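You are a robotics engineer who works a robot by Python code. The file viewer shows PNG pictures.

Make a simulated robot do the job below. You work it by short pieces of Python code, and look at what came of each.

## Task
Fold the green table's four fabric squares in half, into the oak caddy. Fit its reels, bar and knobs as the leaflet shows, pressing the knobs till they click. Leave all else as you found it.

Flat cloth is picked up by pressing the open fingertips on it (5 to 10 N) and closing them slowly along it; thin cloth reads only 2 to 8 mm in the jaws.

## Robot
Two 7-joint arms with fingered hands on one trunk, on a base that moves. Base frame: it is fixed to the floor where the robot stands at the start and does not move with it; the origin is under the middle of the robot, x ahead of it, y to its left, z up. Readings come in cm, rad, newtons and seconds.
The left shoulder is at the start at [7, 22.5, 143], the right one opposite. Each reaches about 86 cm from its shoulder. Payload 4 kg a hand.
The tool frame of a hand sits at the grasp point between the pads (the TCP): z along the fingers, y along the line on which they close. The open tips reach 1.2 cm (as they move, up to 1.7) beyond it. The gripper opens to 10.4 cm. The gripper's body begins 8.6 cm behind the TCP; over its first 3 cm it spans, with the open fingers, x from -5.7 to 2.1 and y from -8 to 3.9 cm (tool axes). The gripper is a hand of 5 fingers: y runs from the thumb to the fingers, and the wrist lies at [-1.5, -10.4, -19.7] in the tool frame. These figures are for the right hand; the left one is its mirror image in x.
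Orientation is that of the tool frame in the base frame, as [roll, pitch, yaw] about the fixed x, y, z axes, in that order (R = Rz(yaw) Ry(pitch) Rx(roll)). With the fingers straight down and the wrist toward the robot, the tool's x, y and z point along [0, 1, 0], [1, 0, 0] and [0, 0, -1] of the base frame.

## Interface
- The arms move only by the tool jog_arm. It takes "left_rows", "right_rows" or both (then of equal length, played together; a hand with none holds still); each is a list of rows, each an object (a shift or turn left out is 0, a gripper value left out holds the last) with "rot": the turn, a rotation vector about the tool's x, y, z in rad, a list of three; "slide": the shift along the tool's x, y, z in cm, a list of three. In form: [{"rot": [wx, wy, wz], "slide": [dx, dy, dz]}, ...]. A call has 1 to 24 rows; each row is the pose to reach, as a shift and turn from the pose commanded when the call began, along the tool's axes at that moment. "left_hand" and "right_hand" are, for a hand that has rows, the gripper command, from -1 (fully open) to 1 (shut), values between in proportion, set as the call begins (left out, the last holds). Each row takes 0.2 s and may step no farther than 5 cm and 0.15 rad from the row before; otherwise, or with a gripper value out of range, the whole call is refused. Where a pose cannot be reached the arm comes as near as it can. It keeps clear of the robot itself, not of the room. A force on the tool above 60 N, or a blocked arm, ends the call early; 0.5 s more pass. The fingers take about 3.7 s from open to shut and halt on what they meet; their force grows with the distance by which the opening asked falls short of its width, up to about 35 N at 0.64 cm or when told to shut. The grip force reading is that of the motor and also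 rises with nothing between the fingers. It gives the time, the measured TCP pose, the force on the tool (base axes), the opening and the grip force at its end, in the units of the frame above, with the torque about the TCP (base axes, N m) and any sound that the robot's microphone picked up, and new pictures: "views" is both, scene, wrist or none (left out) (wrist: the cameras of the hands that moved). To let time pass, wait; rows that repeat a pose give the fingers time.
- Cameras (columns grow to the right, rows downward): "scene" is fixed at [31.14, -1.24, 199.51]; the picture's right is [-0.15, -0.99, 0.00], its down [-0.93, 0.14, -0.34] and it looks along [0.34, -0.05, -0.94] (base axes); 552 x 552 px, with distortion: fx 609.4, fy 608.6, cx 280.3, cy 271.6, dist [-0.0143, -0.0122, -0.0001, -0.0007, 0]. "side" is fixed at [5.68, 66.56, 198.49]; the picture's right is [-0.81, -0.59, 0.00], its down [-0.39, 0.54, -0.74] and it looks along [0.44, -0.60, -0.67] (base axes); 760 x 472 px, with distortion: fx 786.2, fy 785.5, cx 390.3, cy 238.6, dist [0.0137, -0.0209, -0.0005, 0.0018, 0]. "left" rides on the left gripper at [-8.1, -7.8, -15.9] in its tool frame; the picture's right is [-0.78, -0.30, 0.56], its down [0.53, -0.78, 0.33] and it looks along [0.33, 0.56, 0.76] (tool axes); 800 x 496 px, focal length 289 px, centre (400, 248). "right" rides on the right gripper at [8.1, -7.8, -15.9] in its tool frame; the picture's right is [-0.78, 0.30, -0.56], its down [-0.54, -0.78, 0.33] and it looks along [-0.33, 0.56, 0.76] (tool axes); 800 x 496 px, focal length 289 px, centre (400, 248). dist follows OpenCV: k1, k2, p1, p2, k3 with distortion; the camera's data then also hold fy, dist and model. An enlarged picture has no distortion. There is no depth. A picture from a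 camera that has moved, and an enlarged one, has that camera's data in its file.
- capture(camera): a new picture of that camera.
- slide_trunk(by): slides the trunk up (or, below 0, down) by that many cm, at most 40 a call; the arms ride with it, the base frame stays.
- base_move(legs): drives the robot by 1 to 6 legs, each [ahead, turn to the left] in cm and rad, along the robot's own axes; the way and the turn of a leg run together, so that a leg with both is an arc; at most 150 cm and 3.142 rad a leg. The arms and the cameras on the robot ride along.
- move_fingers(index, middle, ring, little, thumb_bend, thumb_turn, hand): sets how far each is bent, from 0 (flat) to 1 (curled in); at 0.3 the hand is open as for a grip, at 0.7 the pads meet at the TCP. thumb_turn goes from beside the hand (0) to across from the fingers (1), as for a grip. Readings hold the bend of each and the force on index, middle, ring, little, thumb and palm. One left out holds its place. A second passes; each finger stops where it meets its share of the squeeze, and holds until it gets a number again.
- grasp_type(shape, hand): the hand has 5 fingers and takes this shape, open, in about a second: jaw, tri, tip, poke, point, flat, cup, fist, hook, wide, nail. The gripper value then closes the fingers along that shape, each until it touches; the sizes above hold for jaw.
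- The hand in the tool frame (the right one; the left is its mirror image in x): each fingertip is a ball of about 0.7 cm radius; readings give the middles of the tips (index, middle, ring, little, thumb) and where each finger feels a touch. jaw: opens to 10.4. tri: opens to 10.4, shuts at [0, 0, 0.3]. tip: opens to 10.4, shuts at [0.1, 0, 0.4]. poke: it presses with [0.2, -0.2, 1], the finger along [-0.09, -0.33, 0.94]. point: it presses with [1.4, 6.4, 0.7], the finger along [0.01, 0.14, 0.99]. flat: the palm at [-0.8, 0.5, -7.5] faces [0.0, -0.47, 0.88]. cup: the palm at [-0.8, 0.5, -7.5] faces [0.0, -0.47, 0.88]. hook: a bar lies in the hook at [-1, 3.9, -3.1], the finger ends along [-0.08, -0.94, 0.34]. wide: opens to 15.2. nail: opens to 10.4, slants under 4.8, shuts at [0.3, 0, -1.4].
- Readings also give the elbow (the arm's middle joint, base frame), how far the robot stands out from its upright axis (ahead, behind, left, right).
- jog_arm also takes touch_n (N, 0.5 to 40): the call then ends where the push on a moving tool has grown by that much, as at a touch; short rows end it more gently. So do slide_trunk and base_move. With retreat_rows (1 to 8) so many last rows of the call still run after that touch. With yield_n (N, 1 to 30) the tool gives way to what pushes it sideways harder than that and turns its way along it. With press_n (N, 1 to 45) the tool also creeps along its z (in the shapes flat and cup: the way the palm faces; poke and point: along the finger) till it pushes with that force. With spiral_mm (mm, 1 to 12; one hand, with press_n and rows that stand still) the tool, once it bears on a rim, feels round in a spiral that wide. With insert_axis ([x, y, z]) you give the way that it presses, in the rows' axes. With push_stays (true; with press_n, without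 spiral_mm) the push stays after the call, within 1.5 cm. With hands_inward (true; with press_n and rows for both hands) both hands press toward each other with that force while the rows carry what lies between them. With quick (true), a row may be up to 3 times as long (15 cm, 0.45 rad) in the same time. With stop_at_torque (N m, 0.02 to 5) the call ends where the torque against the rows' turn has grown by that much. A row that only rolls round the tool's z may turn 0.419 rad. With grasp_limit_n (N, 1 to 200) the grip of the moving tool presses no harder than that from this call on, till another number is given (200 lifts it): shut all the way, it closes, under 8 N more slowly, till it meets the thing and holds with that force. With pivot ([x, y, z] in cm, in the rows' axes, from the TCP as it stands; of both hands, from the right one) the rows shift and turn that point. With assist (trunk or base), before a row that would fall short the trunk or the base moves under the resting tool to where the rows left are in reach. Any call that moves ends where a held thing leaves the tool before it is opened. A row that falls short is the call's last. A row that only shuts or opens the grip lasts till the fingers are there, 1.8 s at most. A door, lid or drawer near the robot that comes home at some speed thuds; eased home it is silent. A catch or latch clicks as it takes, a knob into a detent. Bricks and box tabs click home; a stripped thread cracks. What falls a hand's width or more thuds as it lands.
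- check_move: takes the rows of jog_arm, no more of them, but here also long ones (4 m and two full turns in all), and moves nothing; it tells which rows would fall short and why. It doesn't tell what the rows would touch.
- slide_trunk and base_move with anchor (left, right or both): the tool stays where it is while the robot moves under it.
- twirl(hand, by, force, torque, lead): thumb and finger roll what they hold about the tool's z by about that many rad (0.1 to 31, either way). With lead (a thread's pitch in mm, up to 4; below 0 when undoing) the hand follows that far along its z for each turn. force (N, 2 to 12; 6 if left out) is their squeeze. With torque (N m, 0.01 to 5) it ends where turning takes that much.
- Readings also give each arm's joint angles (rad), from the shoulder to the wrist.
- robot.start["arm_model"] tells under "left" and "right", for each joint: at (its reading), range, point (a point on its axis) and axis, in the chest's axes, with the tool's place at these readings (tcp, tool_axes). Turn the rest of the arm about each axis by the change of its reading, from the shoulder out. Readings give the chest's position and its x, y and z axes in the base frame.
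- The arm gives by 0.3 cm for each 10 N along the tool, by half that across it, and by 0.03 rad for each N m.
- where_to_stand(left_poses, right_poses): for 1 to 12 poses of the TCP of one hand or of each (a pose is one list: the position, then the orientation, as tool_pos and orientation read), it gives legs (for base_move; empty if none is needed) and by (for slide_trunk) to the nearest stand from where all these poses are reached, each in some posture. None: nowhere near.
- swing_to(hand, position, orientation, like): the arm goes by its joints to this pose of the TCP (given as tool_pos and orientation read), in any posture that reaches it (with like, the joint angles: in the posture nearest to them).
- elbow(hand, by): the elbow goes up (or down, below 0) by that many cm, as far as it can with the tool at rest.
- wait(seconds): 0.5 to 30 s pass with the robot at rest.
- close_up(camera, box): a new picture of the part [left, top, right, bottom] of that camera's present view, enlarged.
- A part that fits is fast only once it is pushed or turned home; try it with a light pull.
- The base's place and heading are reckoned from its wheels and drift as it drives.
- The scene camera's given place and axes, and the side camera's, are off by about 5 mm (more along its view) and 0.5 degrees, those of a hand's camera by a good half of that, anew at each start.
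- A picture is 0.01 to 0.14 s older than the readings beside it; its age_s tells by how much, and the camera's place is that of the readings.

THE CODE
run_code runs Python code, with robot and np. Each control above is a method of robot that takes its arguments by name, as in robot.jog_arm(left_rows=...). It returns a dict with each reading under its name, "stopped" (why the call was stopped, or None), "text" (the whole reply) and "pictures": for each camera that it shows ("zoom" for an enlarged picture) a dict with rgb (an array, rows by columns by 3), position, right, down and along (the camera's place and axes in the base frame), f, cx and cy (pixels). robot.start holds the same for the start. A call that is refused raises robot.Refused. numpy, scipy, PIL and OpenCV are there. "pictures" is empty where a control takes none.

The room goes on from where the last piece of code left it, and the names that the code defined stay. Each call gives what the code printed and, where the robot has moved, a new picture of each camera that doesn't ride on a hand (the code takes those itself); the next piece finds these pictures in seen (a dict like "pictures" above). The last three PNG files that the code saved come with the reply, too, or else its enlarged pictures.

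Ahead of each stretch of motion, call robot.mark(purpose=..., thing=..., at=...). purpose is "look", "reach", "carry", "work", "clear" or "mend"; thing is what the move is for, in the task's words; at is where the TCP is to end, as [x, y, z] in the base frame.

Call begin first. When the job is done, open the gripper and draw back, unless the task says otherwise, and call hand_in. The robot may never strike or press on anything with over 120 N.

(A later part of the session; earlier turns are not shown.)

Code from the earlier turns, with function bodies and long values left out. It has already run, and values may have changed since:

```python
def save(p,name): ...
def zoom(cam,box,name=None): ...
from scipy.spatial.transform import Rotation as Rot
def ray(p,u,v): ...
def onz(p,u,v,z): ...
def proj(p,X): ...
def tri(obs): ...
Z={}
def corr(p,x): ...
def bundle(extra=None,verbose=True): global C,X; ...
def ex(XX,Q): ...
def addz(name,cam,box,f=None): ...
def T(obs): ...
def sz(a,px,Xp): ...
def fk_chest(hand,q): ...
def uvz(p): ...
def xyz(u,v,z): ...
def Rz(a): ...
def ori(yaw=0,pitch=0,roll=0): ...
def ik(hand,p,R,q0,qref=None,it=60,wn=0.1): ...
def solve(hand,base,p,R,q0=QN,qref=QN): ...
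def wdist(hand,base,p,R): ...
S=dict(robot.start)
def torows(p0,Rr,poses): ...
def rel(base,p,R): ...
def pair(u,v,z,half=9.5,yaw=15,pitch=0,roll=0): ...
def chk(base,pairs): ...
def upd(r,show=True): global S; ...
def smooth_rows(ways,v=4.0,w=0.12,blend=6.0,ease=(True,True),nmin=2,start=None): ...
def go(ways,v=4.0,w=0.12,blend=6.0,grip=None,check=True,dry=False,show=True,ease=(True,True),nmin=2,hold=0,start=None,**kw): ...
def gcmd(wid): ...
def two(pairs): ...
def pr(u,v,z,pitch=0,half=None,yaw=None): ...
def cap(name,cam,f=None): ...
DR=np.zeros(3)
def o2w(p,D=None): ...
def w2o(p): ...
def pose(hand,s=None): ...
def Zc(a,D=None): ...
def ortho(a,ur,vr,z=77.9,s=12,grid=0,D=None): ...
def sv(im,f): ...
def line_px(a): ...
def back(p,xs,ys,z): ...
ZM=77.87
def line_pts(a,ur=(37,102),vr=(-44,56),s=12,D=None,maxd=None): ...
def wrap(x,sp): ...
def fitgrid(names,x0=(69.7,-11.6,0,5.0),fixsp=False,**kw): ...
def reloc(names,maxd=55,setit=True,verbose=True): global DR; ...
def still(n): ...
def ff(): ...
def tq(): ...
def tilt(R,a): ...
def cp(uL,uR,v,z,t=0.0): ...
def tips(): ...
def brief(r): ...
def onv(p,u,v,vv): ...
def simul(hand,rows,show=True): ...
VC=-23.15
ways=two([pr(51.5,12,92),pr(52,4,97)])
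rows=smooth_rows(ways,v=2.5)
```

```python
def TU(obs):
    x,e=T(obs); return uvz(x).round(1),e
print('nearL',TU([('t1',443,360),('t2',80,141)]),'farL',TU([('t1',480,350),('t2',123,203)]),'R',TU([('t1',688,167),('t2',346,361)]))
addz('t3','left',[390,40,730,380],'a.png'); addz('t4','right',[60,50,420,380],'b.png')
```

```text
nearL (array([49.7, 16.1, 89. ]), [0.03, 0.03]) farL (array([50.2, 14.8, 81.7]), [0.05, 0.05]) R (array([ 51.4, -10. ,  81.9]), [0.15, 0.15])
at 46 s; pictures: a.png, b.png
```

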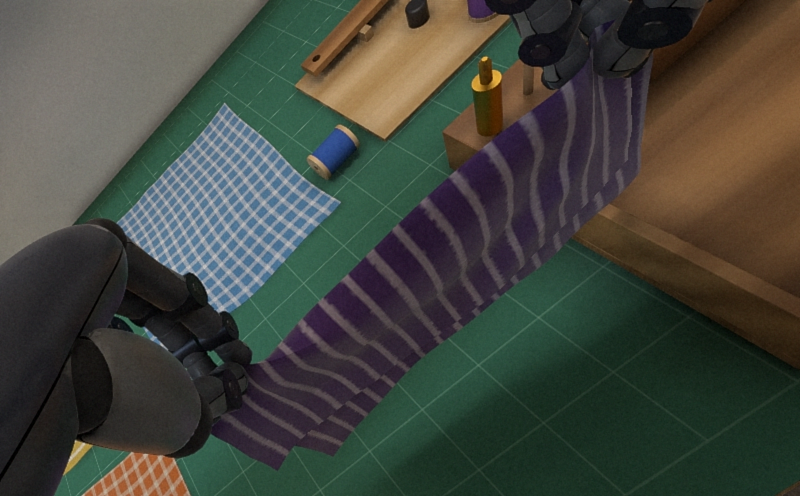

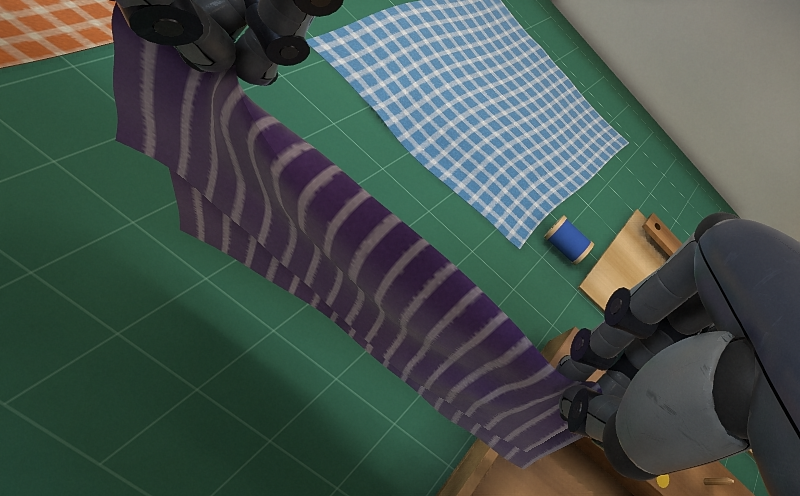

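```python
ways=two([pr(50,0,100),pr(44,-22.3,99.5),pr(42.5,-22.3,94),pr(53.5,-22.3,82.5),pr(43.5,-22.3,80)])
rows=smooth_rows(ways,v=4.5)
for h in rows: o=simul(h,rows[h]); print(o[::3,:6].round(0))
q=np.array(S['right_joint angles'])
c=np.array(S['chest position']); Bc=np.array(S['chest axes']).T
for (pl,Rl),(p,R) in [pr(44,-22.3,99.5),pr(42.5,-22.3,94),pr(53.5,-22.3,82.5),pr(43.5,-22.3,80)]:
    for q2 in (0.1,0.3,0.5):
        qq,e,pts=ik('right',Bc.T@(w2o(p)-c),Bc.T@R,q,np.array([0.2,q2,-0.3,1.8,0.3,-1.2,0.]))
        print(q2,qq.round(2),round(e,2),uvz(Bc@pts[3]+c).round(0))
```

```text
left elbow min v 19.1 min z 102.6 end elbow [ 34.  21. 103.] wrist min v -9.5 maxerr 0.0 q [ 0.44 -0.07 -1.37  1.38 -0.23 -1.44  1.45]
[[ 38.  45. 108.  42.  16. 117.]
 [ 40.  33. 105.  38.   6. 120.]
 [ 39.  21. 105.  35.  -7. 119.]
 [ 37.  21. 104.  37.  -9. 109.]
 [ 36.  21. 104.  38.  -9. 101.]]
right elbow min v -40.4 min z 103.3 end elbow [  4. -36. 108.] wrist min v -35.1 maxerr 0.0 q [-0.08  0.75 -0.32  1.69  0.83 -0.73 -0.23]
[[ 20. -27. 103.  42. -10. 117.]
 [ 14. -34. 106.  38. -20. 120.]
 [  6. -40. 112.  35. -32. 119.]
 [  6. -38. 109.  37. -35. 109.]
 [  7. -35. 107.  38. -35. 101.]]
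0.1 [ 0.02  0.53  0.17  2.12  0.82 -1.52 -0.27] 0.0 [  7. -31. 104.]
0.3 [ 0.01  0.61  0.13  2.12  0.86 -1.45 -0.21] 0.0 [  6. -33. 105.]
0.5 [-0.    0.71  0.07  2.12  0.9  -1.38 -0.14] 0.0 [  5. -36. 107.]
0.1 [-0.11  0.51  0.16  2.06  0.79 -1.35 -0.35] 0.0 [  4. -30. 103.]
0.3 [-0.13  0.6   0.11  2.06  0.83 -1.28 -0.28] 0.0 [  3. -32. 105.]
0.5 [-0.14  0.7   0.05  2.06  0.86 -1.21 -0.2 ] 0.0 [  2. -34. 107.]
0.1 [ 0.19  0.41 -0.13  1.47  0.7  -1.03 -0.48] 0.0 [ 13. -29. 103.]
0.3 [ 0.19  0.46 -0.19  1.47  0.73 -1.   -0.43] 0.0 [ 13. -30. 103.]
0.5 [ 0.21  0.5  -0.25  1.47  0.76 -0.96 -0.39] 0.0 [ 13. -31. 104.]
0.1 [-0.13  0.51 -0.05  1.69  0.78 -0.93 -0.49] 0.0 [  3. -29. 103.]
0.3 [-0.13  0.58 -0.12  1.69  0.8  -0.87 -0.42] 0.0 [  3. -31. 104.]
0.5 [-0.11  0.66 -0.2   1.69  0.82 -0.81 -0.34] 0.0 [  3. -33. 106.]
at 46 s; pictures: none, as the robot has not moved
```

```python
def curbase():
    c=o2w(S['chest position']); a=np.array(S['chest axes'])[0]
    return (c[0],c[1],np.degrees(np.arctan2(a[1],a[0])+DR[2]),c[2])
def simpath(hand,base,q,way,show=True,v=4):
    bx,by,hd,cz=base; B=Rz(np.radians(hd)); o=np.array([bx,by,cz])
    p,R,_,_=fk_chest(hand,q); st=(B@p+o,B@R)
    rows=smooth_rows({hand:way},v=v,start={hand:st})[hand]; out=[]
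    for rw in rows:
        pp=st[0]+st[1]@np.array(rw['slide']); RR=st[1]@Rot.from_rotvec(rw['rot']).as_matrix()
        q,e,pts=ik(hand,B.T@(pp-o),B.T@RR,q); w=np.array([uvz(B@x+o) for x in pts]); out.append(np.concatenate([w[3],w[5],[e],q]))
    out=np.array(out)
    if show: print(hand[0],'from',uvz(st[0]).round(0),'elb minv',out[:,1].min().round(1),'minz',out[:,2].min().round(0),'end',out[-1,:3].round(0),'err',out[:,6].max().round(2),'q4',out[:,10].min().round(2),out[:,10].max().round(2),'q2min',out[:,8].min().round(2),'q6',out[:,12].min().round(2),'q',out[-1,7:].round(2))
    return q,out
cb0=curbase()
for hd in(-19,-30,-38,-45):
    print(hd)
    for h in('left','right'): simpath(h,(cb0[0],cb0[1],hd,cb0[3]),np.array(S[h+'_joint angles']),ways[h][1:])
```

```text
-19
l from [52. 13. 97.] elb minv 19.4 minz 102.0 end [ 33.  21. 102.] err 0.0 q4 1.33 2.33 q2min -0.1 q6 -1.95 q [ 0.43 -0.07 -1.36  1.38 -0.24 -1.44  1.44]
r from [52. -5. 97.] elb minv -41.1 minz 103.0 end [  4. -36. 108.] err 0.0 q4 1.56 2.19 q2min 0.34 q6 -1.49 q [-0.07  0.78 -0.35  1.69  0.83 -0.71 -0.2 ]
-30
l from [52.  5. 97.] elb minv 18.3 minz 101.0 end [ 35.  22. 101.] err 0.95 q4 1.5 2.32 q2min 0.02 q6 -1.98 q [ 0.32  0.06 -1.19  1.52 -0.32 -1.5   1.44]
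r from [ 48. -13.  97.] elb minv -37.8 minz 103.0 end [  3. -33. 105.] err 0.0 q4 1.41 2.08 q2min 0.34 q6 -1.48 q [ 0.19  0.61 -0.53  1.57  0.82 -0.82 -0.32]
-38
l from [51. -1. 97.] elb minv 17.8 minz 100.0 end [ 35.  22. 100.] err 2.37 q4 1.62 2.32 q2min 0.08 q6 -1.98 q [ 0.21  0.13 -1.03  1.62 -0.39 -1.52  1.42]
r from [ 45. -19.  97.] elb minv -35.4 minz 104.0 end [  3. -31. 104.] err 0.0 q4 1.26 2.05 q2min 0.33 q6 -1.47 q [ 0.34  0.48 -0.65  1.45  0.82 -0.86 -0.4 ]
-45
l from [49. -6. 97.] elb minv 16.4 minz 99.0 end [31. 22. 99.] err 2.88 q4 1.7 2.33 q2min 0.03 q6 -1.98 q [ 0.02  0.1  -0.78  1.7  -0.54 -1.47  1.3 ]
r from [ 41. -23.  97.] elb minv -34.0 minz 103.0 end [  3. -29. 104.] err 0.0 q4 1.12 2.04 q2min 0.19 q6 -1.47 q [ 0.44  0.35 -0.74  1.34  0.82 -0.88 -0.47]
at 46 s; pictures: none, as the robot has not moved
```

```python
def swivel(hand,q,dz):
    p,R,pts,_=fk_chest(hand,q); z0=pts[3,2]; q=q.copy()
    for _ in range(400):
        pc,Rc,pts,axs=fk_chest(hand,q)
        if abs(pts[3,2]-z0)>=abs(dz): break
        J=np.concatenate([np.cross(axs,pc-pts)/30,axs],1).T; n=np.linalg.svd(J)[2][-1]
        g=(fk_chest(hand,q+1e-3*n)[2][3,2]-pts[3,2])/1e-3
        if abs(g)<0.3: break
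        q,_,_=ik(hand,p,R,q+0.01*n*np.sign(g*dz))
    return q
for dz in(-1,-2,-3,-4):
    q=swivel('right',np.array(S['right_joint angles']),dz); print(dz,q.round(2))
    simpath('right',cb0,q,ways['right'][1:])
print(robot.check_move(left_rows=rows['left'],right_rows=rows['right'])['text'])
```

```text
-1 [ 0.33  0.24 -0.68  2.05  0.23 -1.51  0.34]
r from [52. -5. 97.] elb minv -38.4 minz 102.0 end [  3. -34. 106.] err 0.0 q4 1.56 2.19 q2min 0.27 q6 -1.51 q [-0.11  0.68 -0.23  1.69  0.82 -0.79 -0.31]
-2 [ 0.27  0.17 -0.61  2.05  0.18 -1.53  0.24]
r from [52. -5. 97.] elb minv -35.2 minz 101.0 end [  3. -31. 104.] err 0.0 q4 1.56 2.19 q2min 0.2 q6 -1.53 q [-0.13  0.56 -0.1   1.69  0.79 -0.88 -0.43]
-3 [ 0.19  0.04 -0.5   2.05  0.09 -1.55  0.08]
r from [52. -5. 97.] elb minv -30.0 minz 100.0 end [  4. -26. 102.] err 0.0 q4 1.56 2.19 q2min 0.07 q6 -1.57 q [-0.13  0.38  0.07  1.69  0.73 -1.02 -0.6 ]
-4 [ 0.15 -0.05 -0.43  2.05  0.04 -1.56 -0.03]
r from [52. -5. 97.] elb minv -26.5 minz 100.0 end [  5. -22. 100.] err 0.0 q4 1.56 2.19 q2min -0.03 q6 -1.63 q [-0.12  0.27  0.18  1.69  0.68 -1.09 -0.7 ]
every row is in reach
left fingertips at the last pose, as now bent (base frame): [[43.4, -17.2, 79.5], [43.6, -15.5, 79.7], [43.6, -13.8, 79.9], [44.3, -12.3, 81.2], [42.5, -16.3, 80.0]]
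right fingertips at the last pose, as now bent (base frame): [[41.0, -33.9, 79.7], [41.0, -35.8, 79.7], [41.4, -37.3, 80.0], [41.7, -38.7, 81.3], [39.9, -34.8, 79.8]]
at 46 s; pictures: scene, side
```

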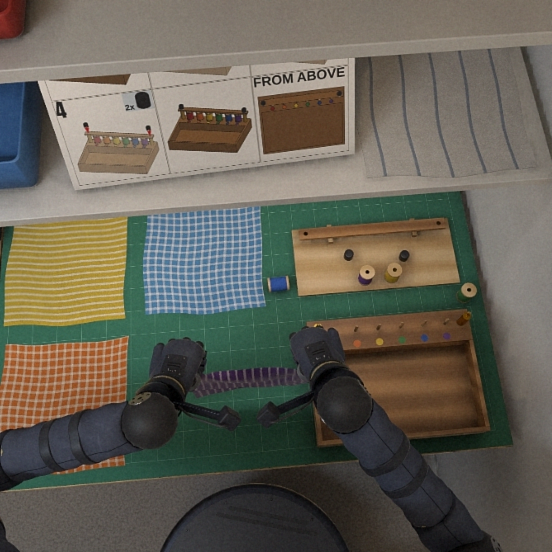

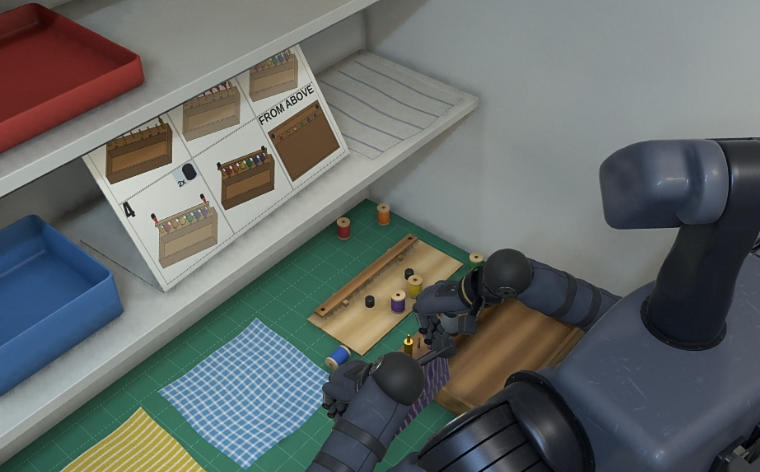

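```python
robot.mark(purpose='carry',thing='purple fabric square',at=xyz(43.5,-22.3,96).tolist())
upd(robot.elbow(hand='right',by=-2.5)); print(S['right_joint angles'])
ways=two([pr(50.5,0,100),pr(44.5,-20,99.7),pr(43.5,-22.3,96)])
rows=smooth_rows(ways,v=3,blend=4)
for h in rows: simul(h,rows[h])
go(ways,v=3,blend=4); print(S['left_joint angles'],S['right_joint angles'])
cap('t1','left','a.png'); cap('t2','right','b.png')
```

```text
t 46.5 stopped: None | base [9.3, 8.64, -0.337] chest z 132.04 {}
   left [51.96 13.18 96.78] F [-0.9, 2.5, 1.0] w 0.35 g 14.8 elb [ 37.  46. 109.]
   right [52.05 -5.27 96.94] F [-0.6, 0.7, -0.3] w 0.0 g 15.0 elb [ 18. -21. 101.]
[0.258, 0.147, -0.588, 2.054, 0.162, -1.539, 0.213]
left elbow min v 19.4 min z 105.0 end elbow [ 38.  19. 105.] wrist min v -9.5 maxerr 0.0 q [ 0.58 -0.1  -1.27  1.77 -0.11 -1.87  1.29]
right elbow min v -33.0 min z 100.8 end elbow [  5. -33. 105.] wrist min v -35.1 maxerr 0.0 q [-0.07  0.61  0.1   2.08  0.83 -1.34 -0.24]
t 49.6 stopped: None | base [9.3, 8.64, -0.337] chest z 131.99 {}
   left [ 43.53 -13.17  95.97] F [-1.6, 0.2, -0.3] w 0.35 g 15.5 elb [ 41.  19. 107.]
   right [ 43.37 -31.52  95.95] F [-0.1, 0.9, 1.9] w 0.0 g 15.4 elb [  4. -34. 106.]
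[0.7, -0.068, -1.372, 1.765, 0.033, -1.873, 1.428] [-0.079, 0.684, 0.063, 2.08, 0.857, -1.288, -0.18]
at 50 s; pictures: scene, side, a.png, b.png
```

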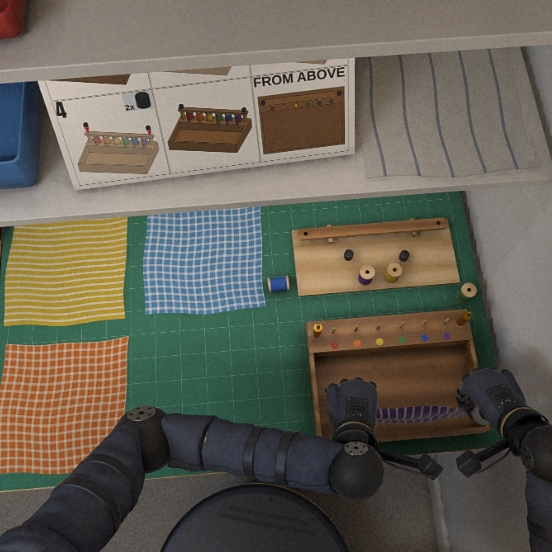

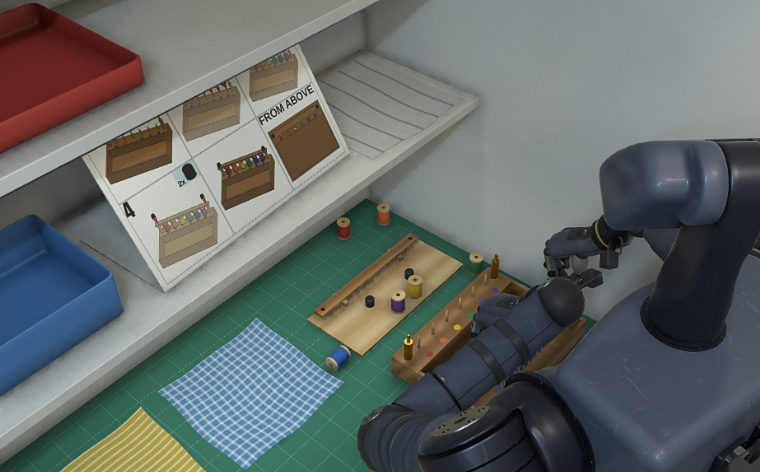

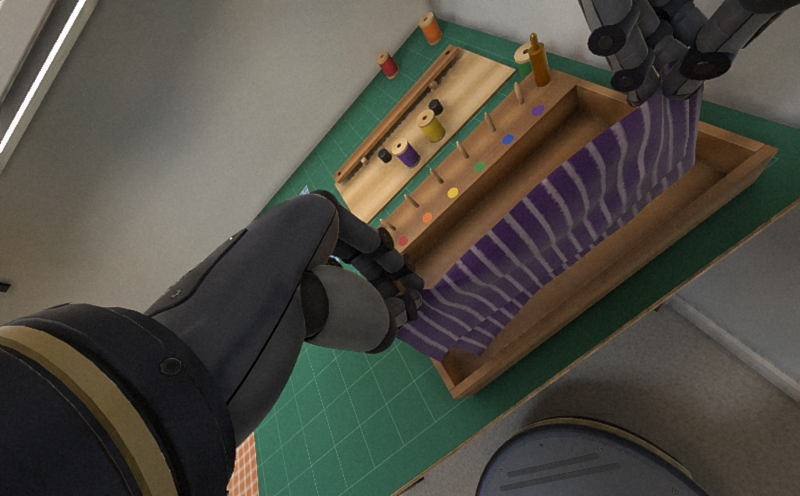

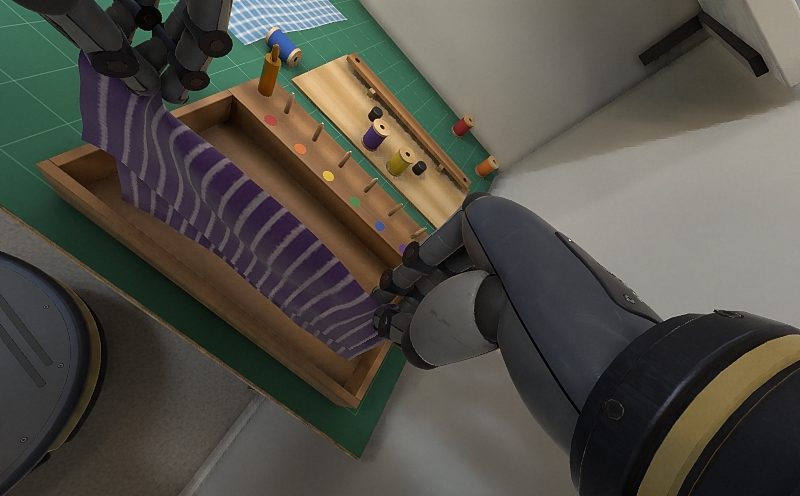

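```python
print('nearL',TU([('t1',443,360),('t2',83,139)]),'farL',TU([('t1',479,354),('t2',122,200)]),'R',TU([('t1',693,165),('t2',347,360)]))
reloc(['t1'],setit=False);reloc(['t2'],setit=False)
addz('t3','left',[400,60,790,420],'a.png'); addz('t4','right',[20,60,420,420],'b.png')
```

```text
nearL (array([ 41.2, -10.4,  88.6]), [0.03, 0.03]) farL (array([ 41.6, -11.2,  80.9]), [0.01, 0.01]) R (array([ 42.3, -35.5,  83.2]), [0.03, 0.03])
reloc ['t1'] 1524 1581 D [-0.06  -0.037  0.007] inl 0.84 change at caddy [ 0.07 -0.03]
reloc ['t2'] 428 565 D [-0.127 -0.068  0.007] inl 0.73 change at caddy [ 0.01 -0.05]
at 50 s; pictures: a.png, b.png
```

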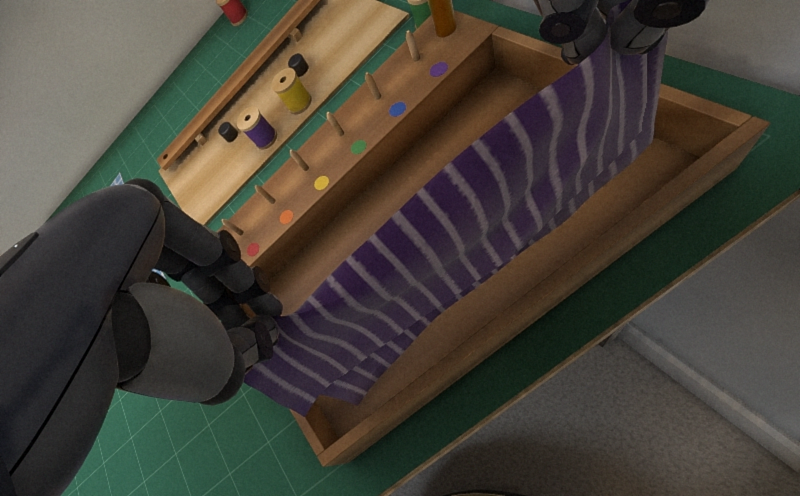

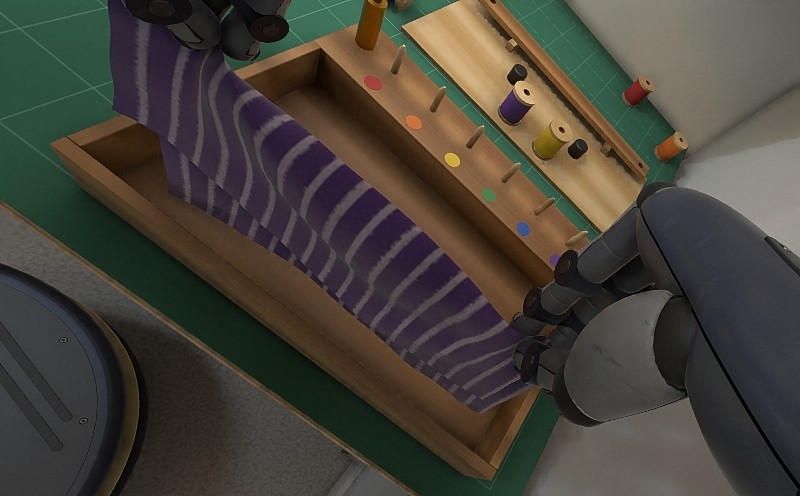

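```python
print('nearR',TU([('t3',655,140),('t4',463,391)]),'farR',TU([('t3',640,159),('t4',480,412)]))
print('inBL top',uvz(onz(Zc('t4'),320,52,82.88)),'inBR top',uvz(onz(Zc('t3'),492,36,82.88)),'inFL',uvz(onz(Zc('t4'),76,145,82.88)),'inFR',uvz(onz(Zc('t3'),738,126,82.88)))
print('floor',onv(Zc('t4'),316,84,-8.0),onv(Zc('t3'),494,67,-38.3),onv(Zc('t3'),698,157,-38.3))
```

```text
nearR (array([ 40.4, -31.4,  90.7]), [0.18, 0.18]) farR (array([ 43.9, -37.5,  77.5]), [0.23, 0.23])
inBL top [56.333 -8.167 82.88 ] inBR top [ 56.497 -38.174  82.88 ] inFL [40.172 -7.738 82.88 ] inFR [ 40.288 -38.342  82.88 ]
floor [56.672 -8.    78.69 ] [ 56.807 -38.3    79.076] [ 41.113 -38.3    78.975]
at 50 s; pictures: none, as the robot has not moved
```

```python
robot.mark(purpose='carry',thing='purple fabric square',at=xyz(52.4,-22.3,83.2).tolist())
ways=two([pr(42.7,-22.2,93.4),pr(44.0,-22.2,91.0),pr(52.4,-22.2,83.0,5)])
go(ways,v=1.5,blend=1.5)
cap('t1','left','a.png'); cap('t2','right','b.png');addz('t','scene',[295,290,505,500],'c.png')
```

```text
t 53.1 stopped: None | base [9.3, 8.64, -0.337] chest z 132.01 {}
   left [ 52.42 -12.91  83.  ] F [-2.5, 0.2, 1.6] w 0.35 g 14.9 elb [ 42.  21. 107.]
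   right [ 52.45 -31.37  82.95] F [-1.1, -0.2, 2.1] w 0.0 g 15.1 elb [ 10. -30. 103.]
at 53 s; pictures: scene, side, a.png, b.png, c.png
```

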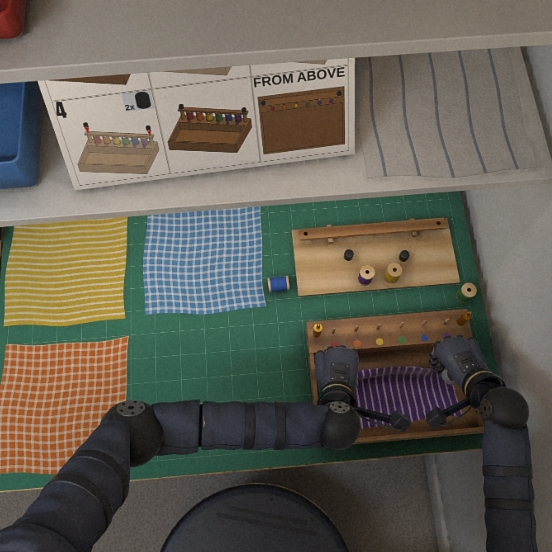

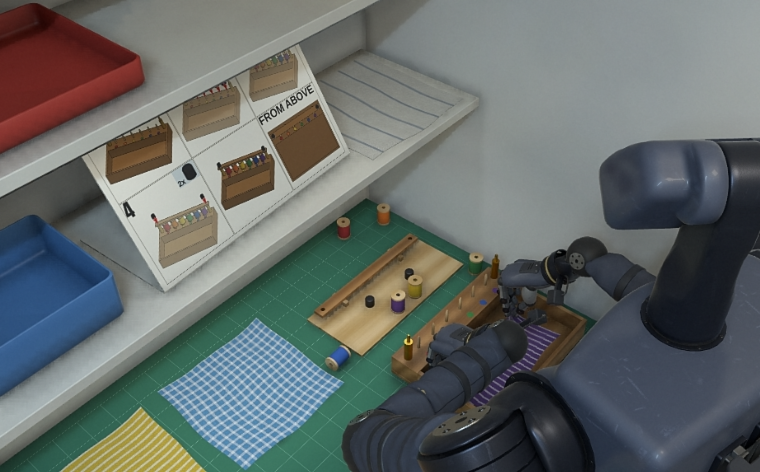

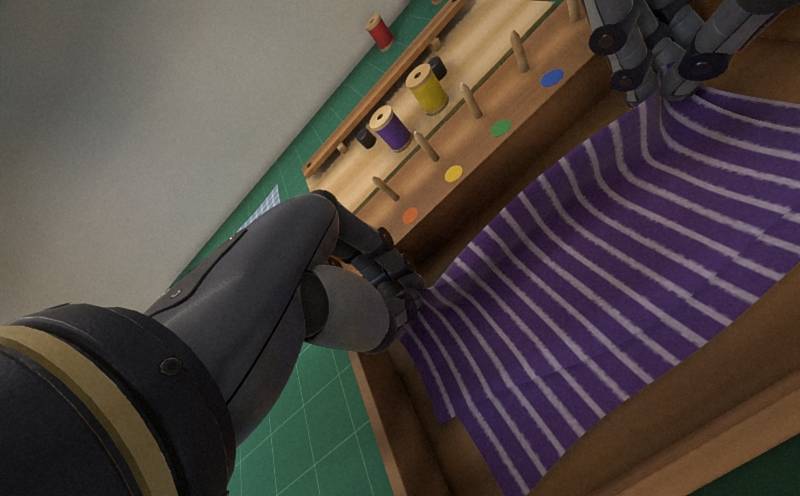

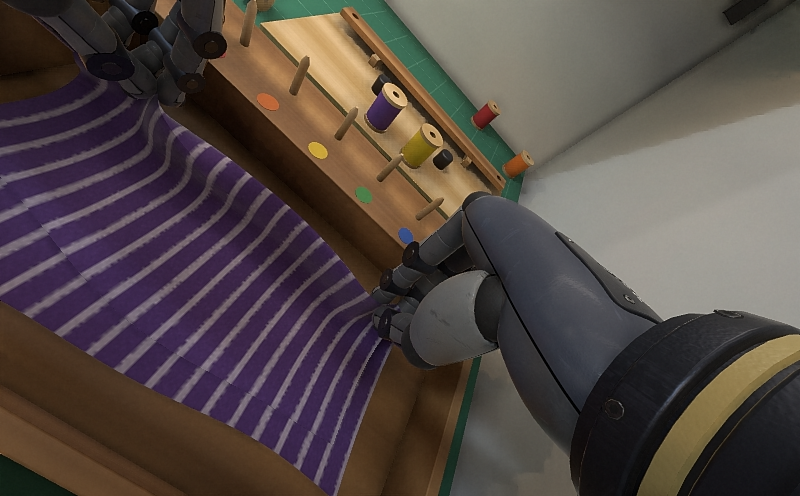

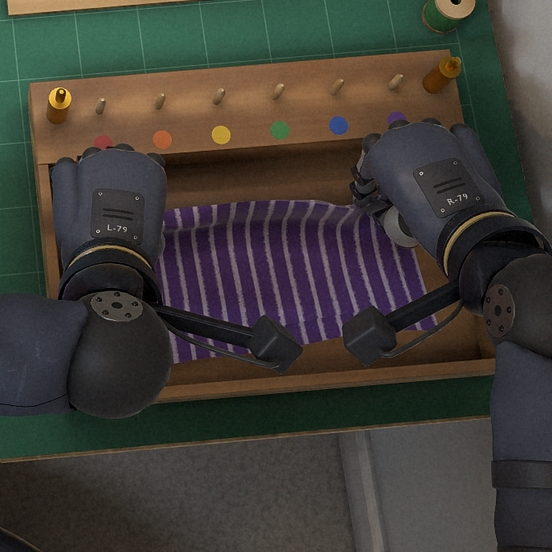

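```python
def enh(im,g=1.8): return np.clip(im.astype(float)*g,0,255).astype(np.uint8)
sv(enh(ortho('t1',(38,58),(-40,-6),79.1,24,2)),'a.png'); sv(enh(ortho('t2',(38,58),(-40,-6),79.1,24,2)),'b.png')
```

```text
at 53 s; pictures: a.png, b.png
```

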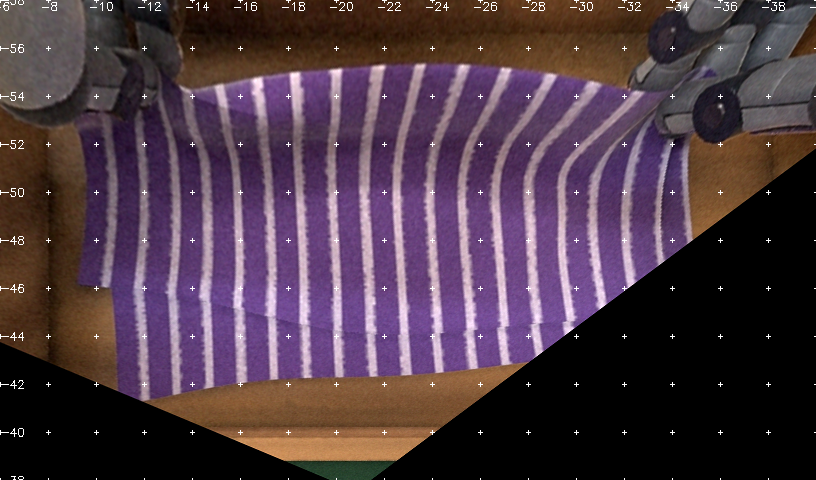

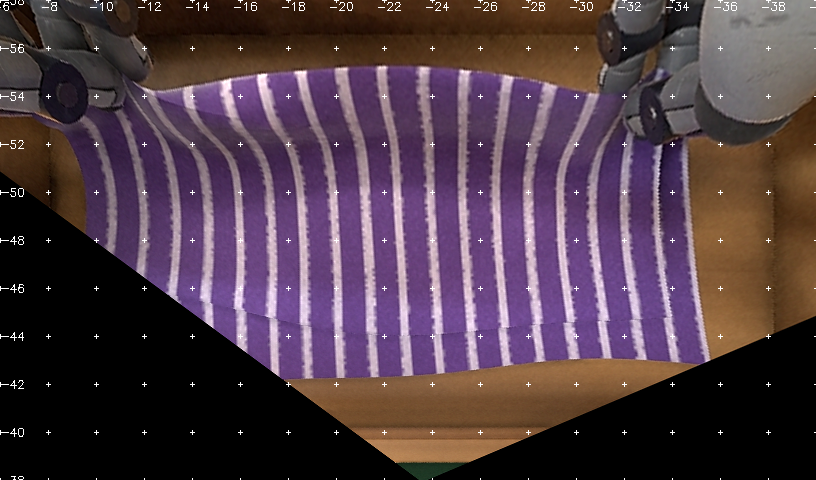

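```python
robot.mark(purpose='clear',thing='purple fabric square',at=xyz(51,-22.3,86).tolist())
rows=smooth_rows(two([pr(52.0,-22.2,84.0,5),pr(50.5,-22.2,86,3)]),v=1.2,blend=1)
rows={h:still(3)+rows[h] for h in rows}
upd(robot.jog_arm(left_rows=rows['left'],right_rows=rows['right'],left_hand=gcmd(3.5),right_hand=gcmd(3.5)))
cap('t1','left','c.png'); cap('t2','right')
sv(enh(ortho('t1',(38,58),(-40,-6),79.1,24,2)),'a.png'); sv(enh(ortho('t2',(38,58),(-40,-6),79.1,24,2)),'b.png')
save(Z['t2'],'c.png')
```

```text
t 56.0 stopped: None | base [9.3, 8.64, -0.337] chest z 132.06 {}
   left [ 50.46 -12.95  86.01] F [-0.4, 1.1, -0.6] w 3.7 g 0.1 elb [ 43.  21. 108.]
   right [ 50.48 -31.41  86.07] F [-1.3, -0.4, 0.5] w 3.45 g 0.0 elb [  9. -31. 104.]
at 56 s; pictures: scene, side, a.png, b.png, c.png
```

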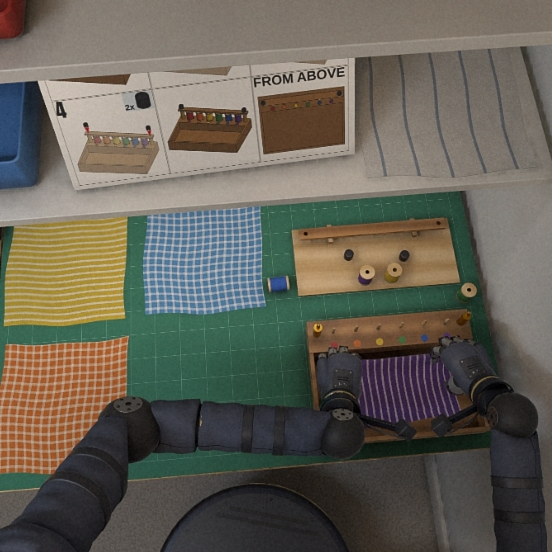

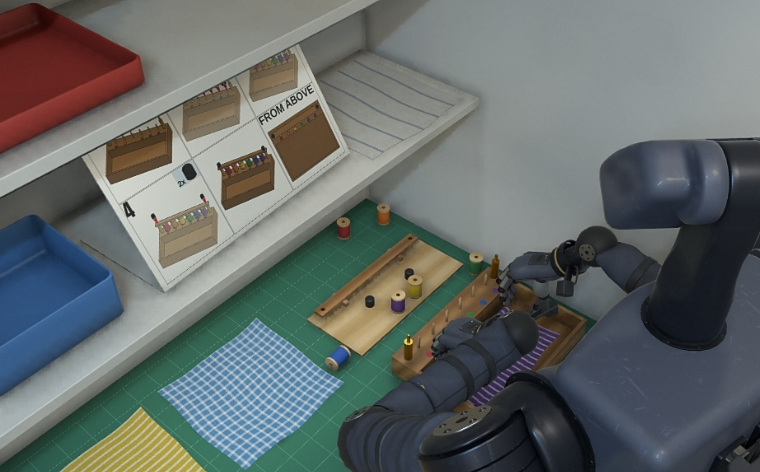

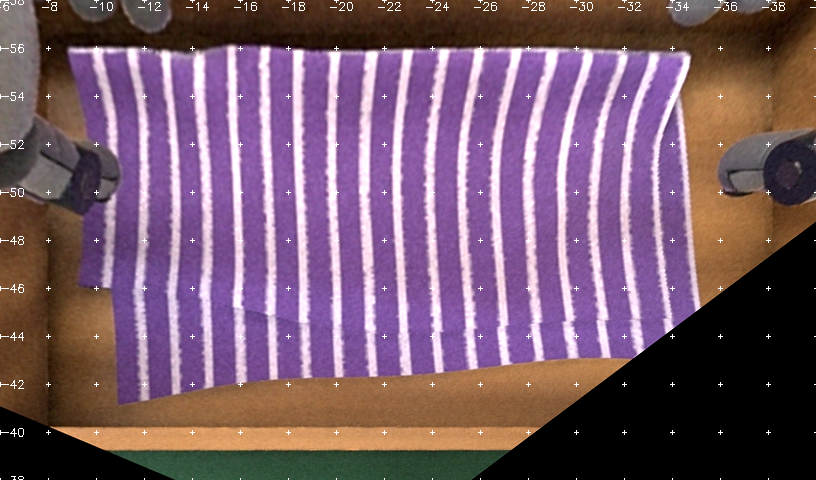

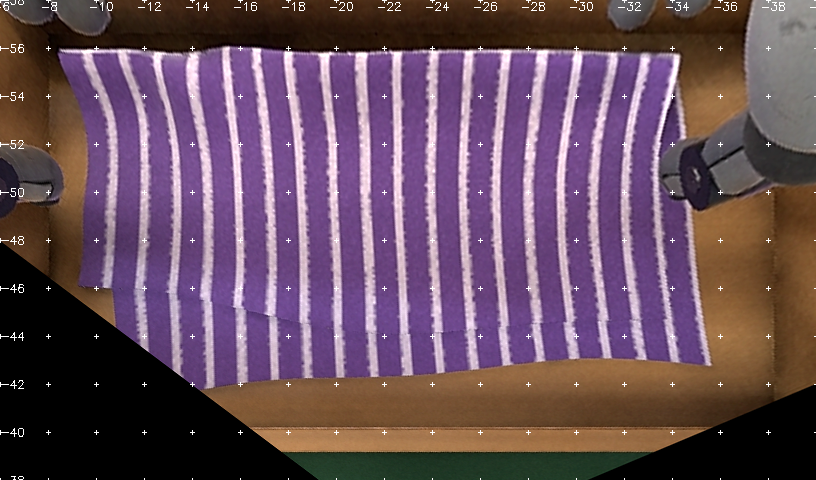

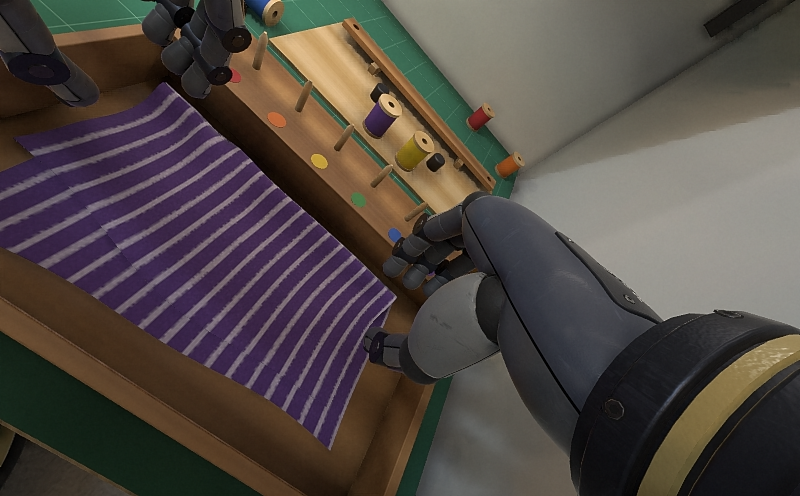

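```python
addz('t3','left',[520,0,800,150],'a.png'); addz('t4','right',[330,170,560,400],'b.png')
print(S['right_fingertips'])
```

```text
[[0.62, 2.54, 0.46], [-1.11, 2.47, 0.35], [-2.8, 2.46, 0.0], [-4.27, 2.65, -1.21], [-0.07, -2.55, 0.32]]
at 56 s; pictures: a.png, b.png
```

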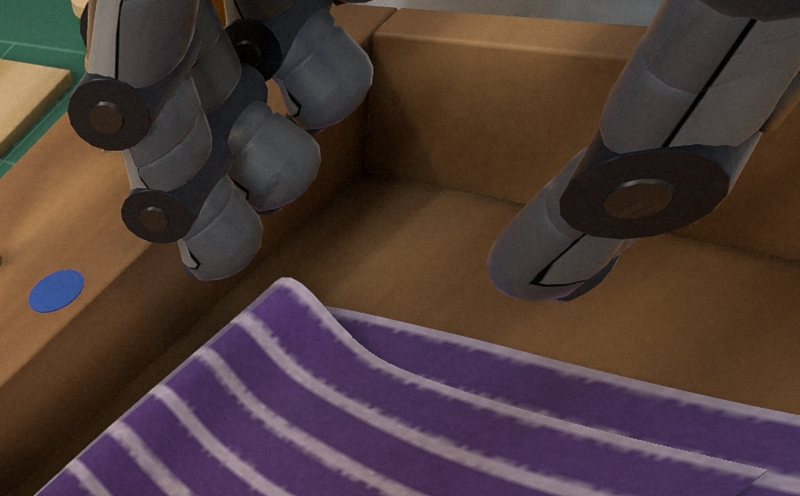

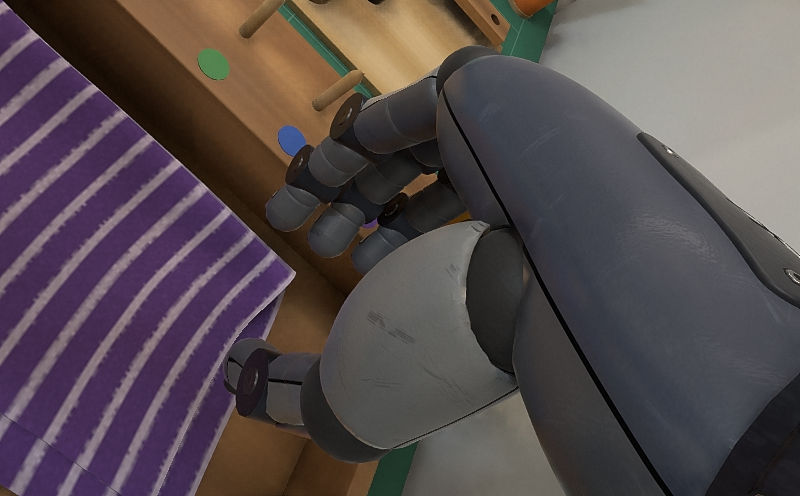

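```python
p,R=pose('right')
for n,o in {'thIP':[('t3',640,200),('t4',253,380)],'ixDIP':[('t3',152,217),('t4',297,163)],'ixPIP':[('t3',109,118),('t4',345,114)],'thtip':[('t3',530,262),('t4',247,360)],'ixtip':[('t3',218,243),('t4',291,208)]}.items():
    x,e=T(o); print(n,((x-p)@R).round(2),e, round(sz('t3',80,x),2))
print('fold corner',TU([('t3',288,279),('t4',295,273)]))
```

```text
thIP [ 0.75 -3.5  -1.49] [0.03, 0.03] 1.16
ixDIP [ 1.47  3.3  -0.91] [0.04, 0.04] 1.63
ixPIP [ 1.71  3.78 -3.41] [0.01, 0.01] 1.47
thtip [ 0.03 -2.36  0.74] [0.03, 0.03] 1.39
ixtip [0.42 2.75 0.74] [0.03, 0.03] 1.71
fold corner (array([ 54.6, -33.6,  80.7]), [0.05, 0.05])
at 56 s; pictures: none, as the robot has not moved
```

```python
def at_tip(hand,tipuvz,R,i=4):
    t=np.array(S[hand+'_fingertips'][i]); return xyz(*tipuvz)-R@t,R
RL=tilt(ori(-12),-0.12); RR=tilt(ori(12),-0.12)
robot.mark(purpose='reach',thing='purple fabric square',at=xyz(50,-22.6,80.5).tolist())
ways={'left':[at_tip('left',(47.8,-13.0,80.5),RL)],'right':[at_tip('right',(46.8,-32.0,80.5),RR)]}
go(ways,v=2)
robot.mark(purpose='work',thing='purple fabric square',at=xyz(47,-22.6,80.4).tolist())
rows={}
for h,d in {'left':(-4.0,-0.9),'right':(-1.4,-0.4)}.items():
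    p,R=pose(h); dn=R.T@np.array([0,0,-0.45]); dd=R.T@xyz(d[0],d[1],0)
    rows[h]=[{'slide':dn.tolist()}]*3+[{'slide':(dn+dd*f).tolist()} for f in (0.08,0.22,0.38,0.54,0.7,0.85,0.96,1.0)]
r=upd(robot.jog_arm(left_rows=rows['left'],right_rows=rows['right'],press_n=4))
cap('t1','left'); cap('t2','right','c.png')
sv(enh(ortho('t1',(38,58),(-40,-6),79.1,24,2)),'a.png'); sv(enh(ortho('t2',(38,58),(-40,-6),79.1,24,2)),'b.png')
```

```text
t 57.5 stopped: None | base [9.3, 8.64, -0.337] chest z 132.02 {}
   left [ 50.28 -13.52  80.99] F [-0.4, 1.0, 1.6] w 3.7 g 0.1 elb [ 40.  21. 106.]
   right [ 49.24 -31.42  81.08] F [-0.4, -0.8, 1.1] w 3.45 g 0.2 elb [  7. -29. 103.]
t 60.0 stopped: None | base [9.3, 8.64, -0.337] chest z 132.02 {}
   left [ 46.36 -14.46  80.59] F [1.8, 2.3, 7.3] w 3.65 g 0.1 elb [ 38.  20. 105.]
   right [ 48.02 -31.73  80.58] F [2.3, -0.5, 5.5] w 3.45 g 0.0 elb [  6. -30. 103.]
at 60 s; pictures: scene, side, c.png, a.png, b.png
```

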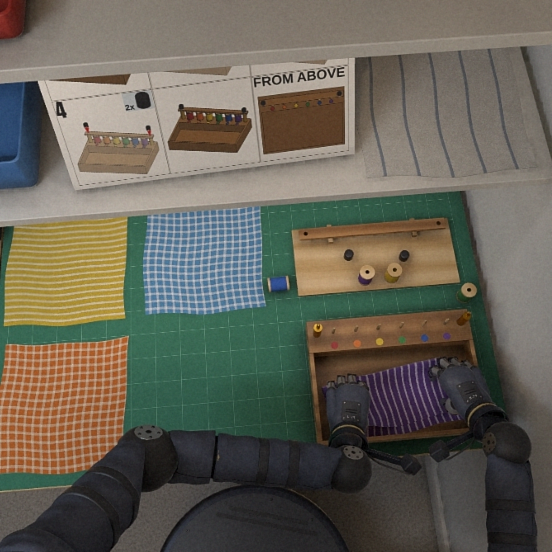

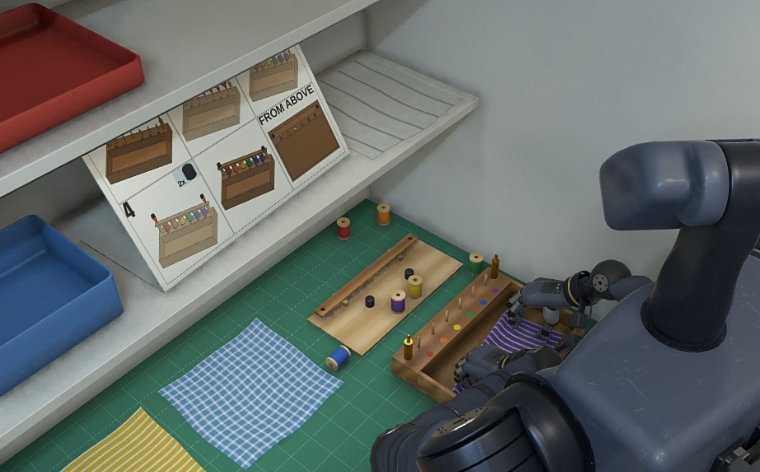

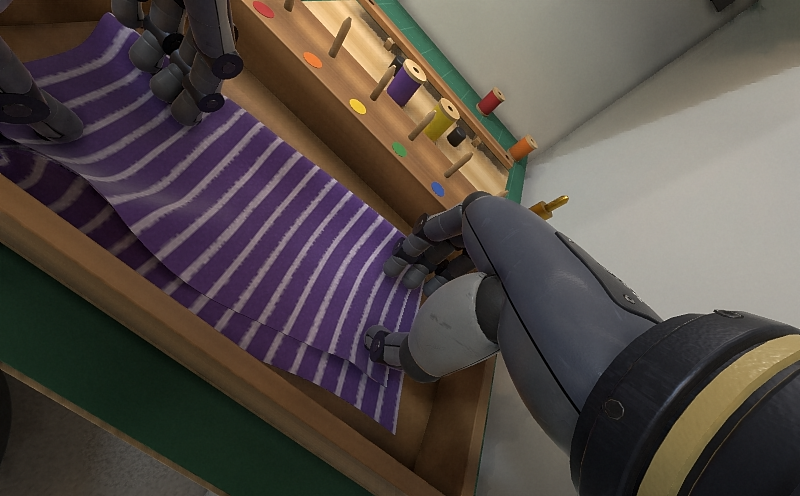

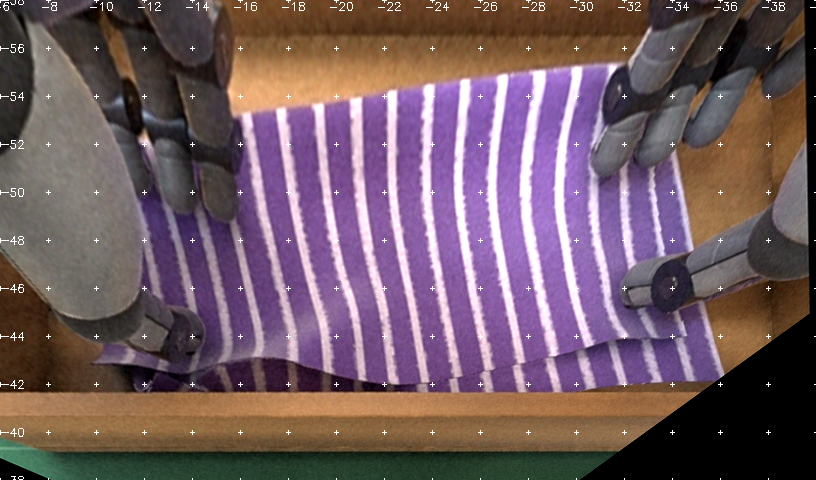

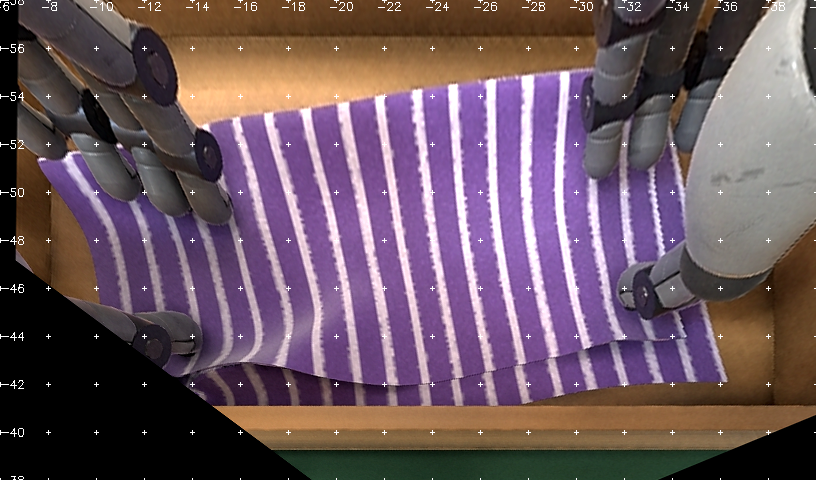

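```python
robot.mark(purpose='mend',thing='purple fabric square',at=xyz(47,-22.6,80.6).tolist())
rows={}
for h,d in {'left':(1.3,0.5),'right':(-1.8,0.0)}.items():
    p,R=pose(h); dd=R.T@xyz(d[0],d[1],0); up=R.T@np.array([0,0,1.])
    rows[h]=[{'slide':(dd*f).tolist()} for f in (0.2,0.5,0.8,1.0)]+[{'slide':(dd+up*z).tolist()} for z in (0.8,2.0,2.8)]
r=upd(robot.jog_arm(left_rows=rows['left'],right_rows=rows['right']))
cap('t1','left'); cap('t2','right','c.png')
sv(enh(ortho('t1',(38,58),(-40,-6),80.5,24,2),1.5),'a.png'); sv(enh(ortho('t2',(38,58),(-40,-6),80.5,24,2),1.5),'b.png')
```

```text
t 61.8 stopped: None | base [9.3, 8.64, -0.337] chest z 132.01 {}
   left [ 47.58 -13.96  83.13] F [-1.5, 1.9, 0.1] w 3.45 g 0.0 elb [ 40.  20. 106.]
   right [ 46.07 -31.83  83.04] F [0.0, -0.9, -0.3] w 3.63 g 0.2 elb [  3. -30. 104.]
at 62 s; pictures: scene, side, c.png, a.png, b.png
```

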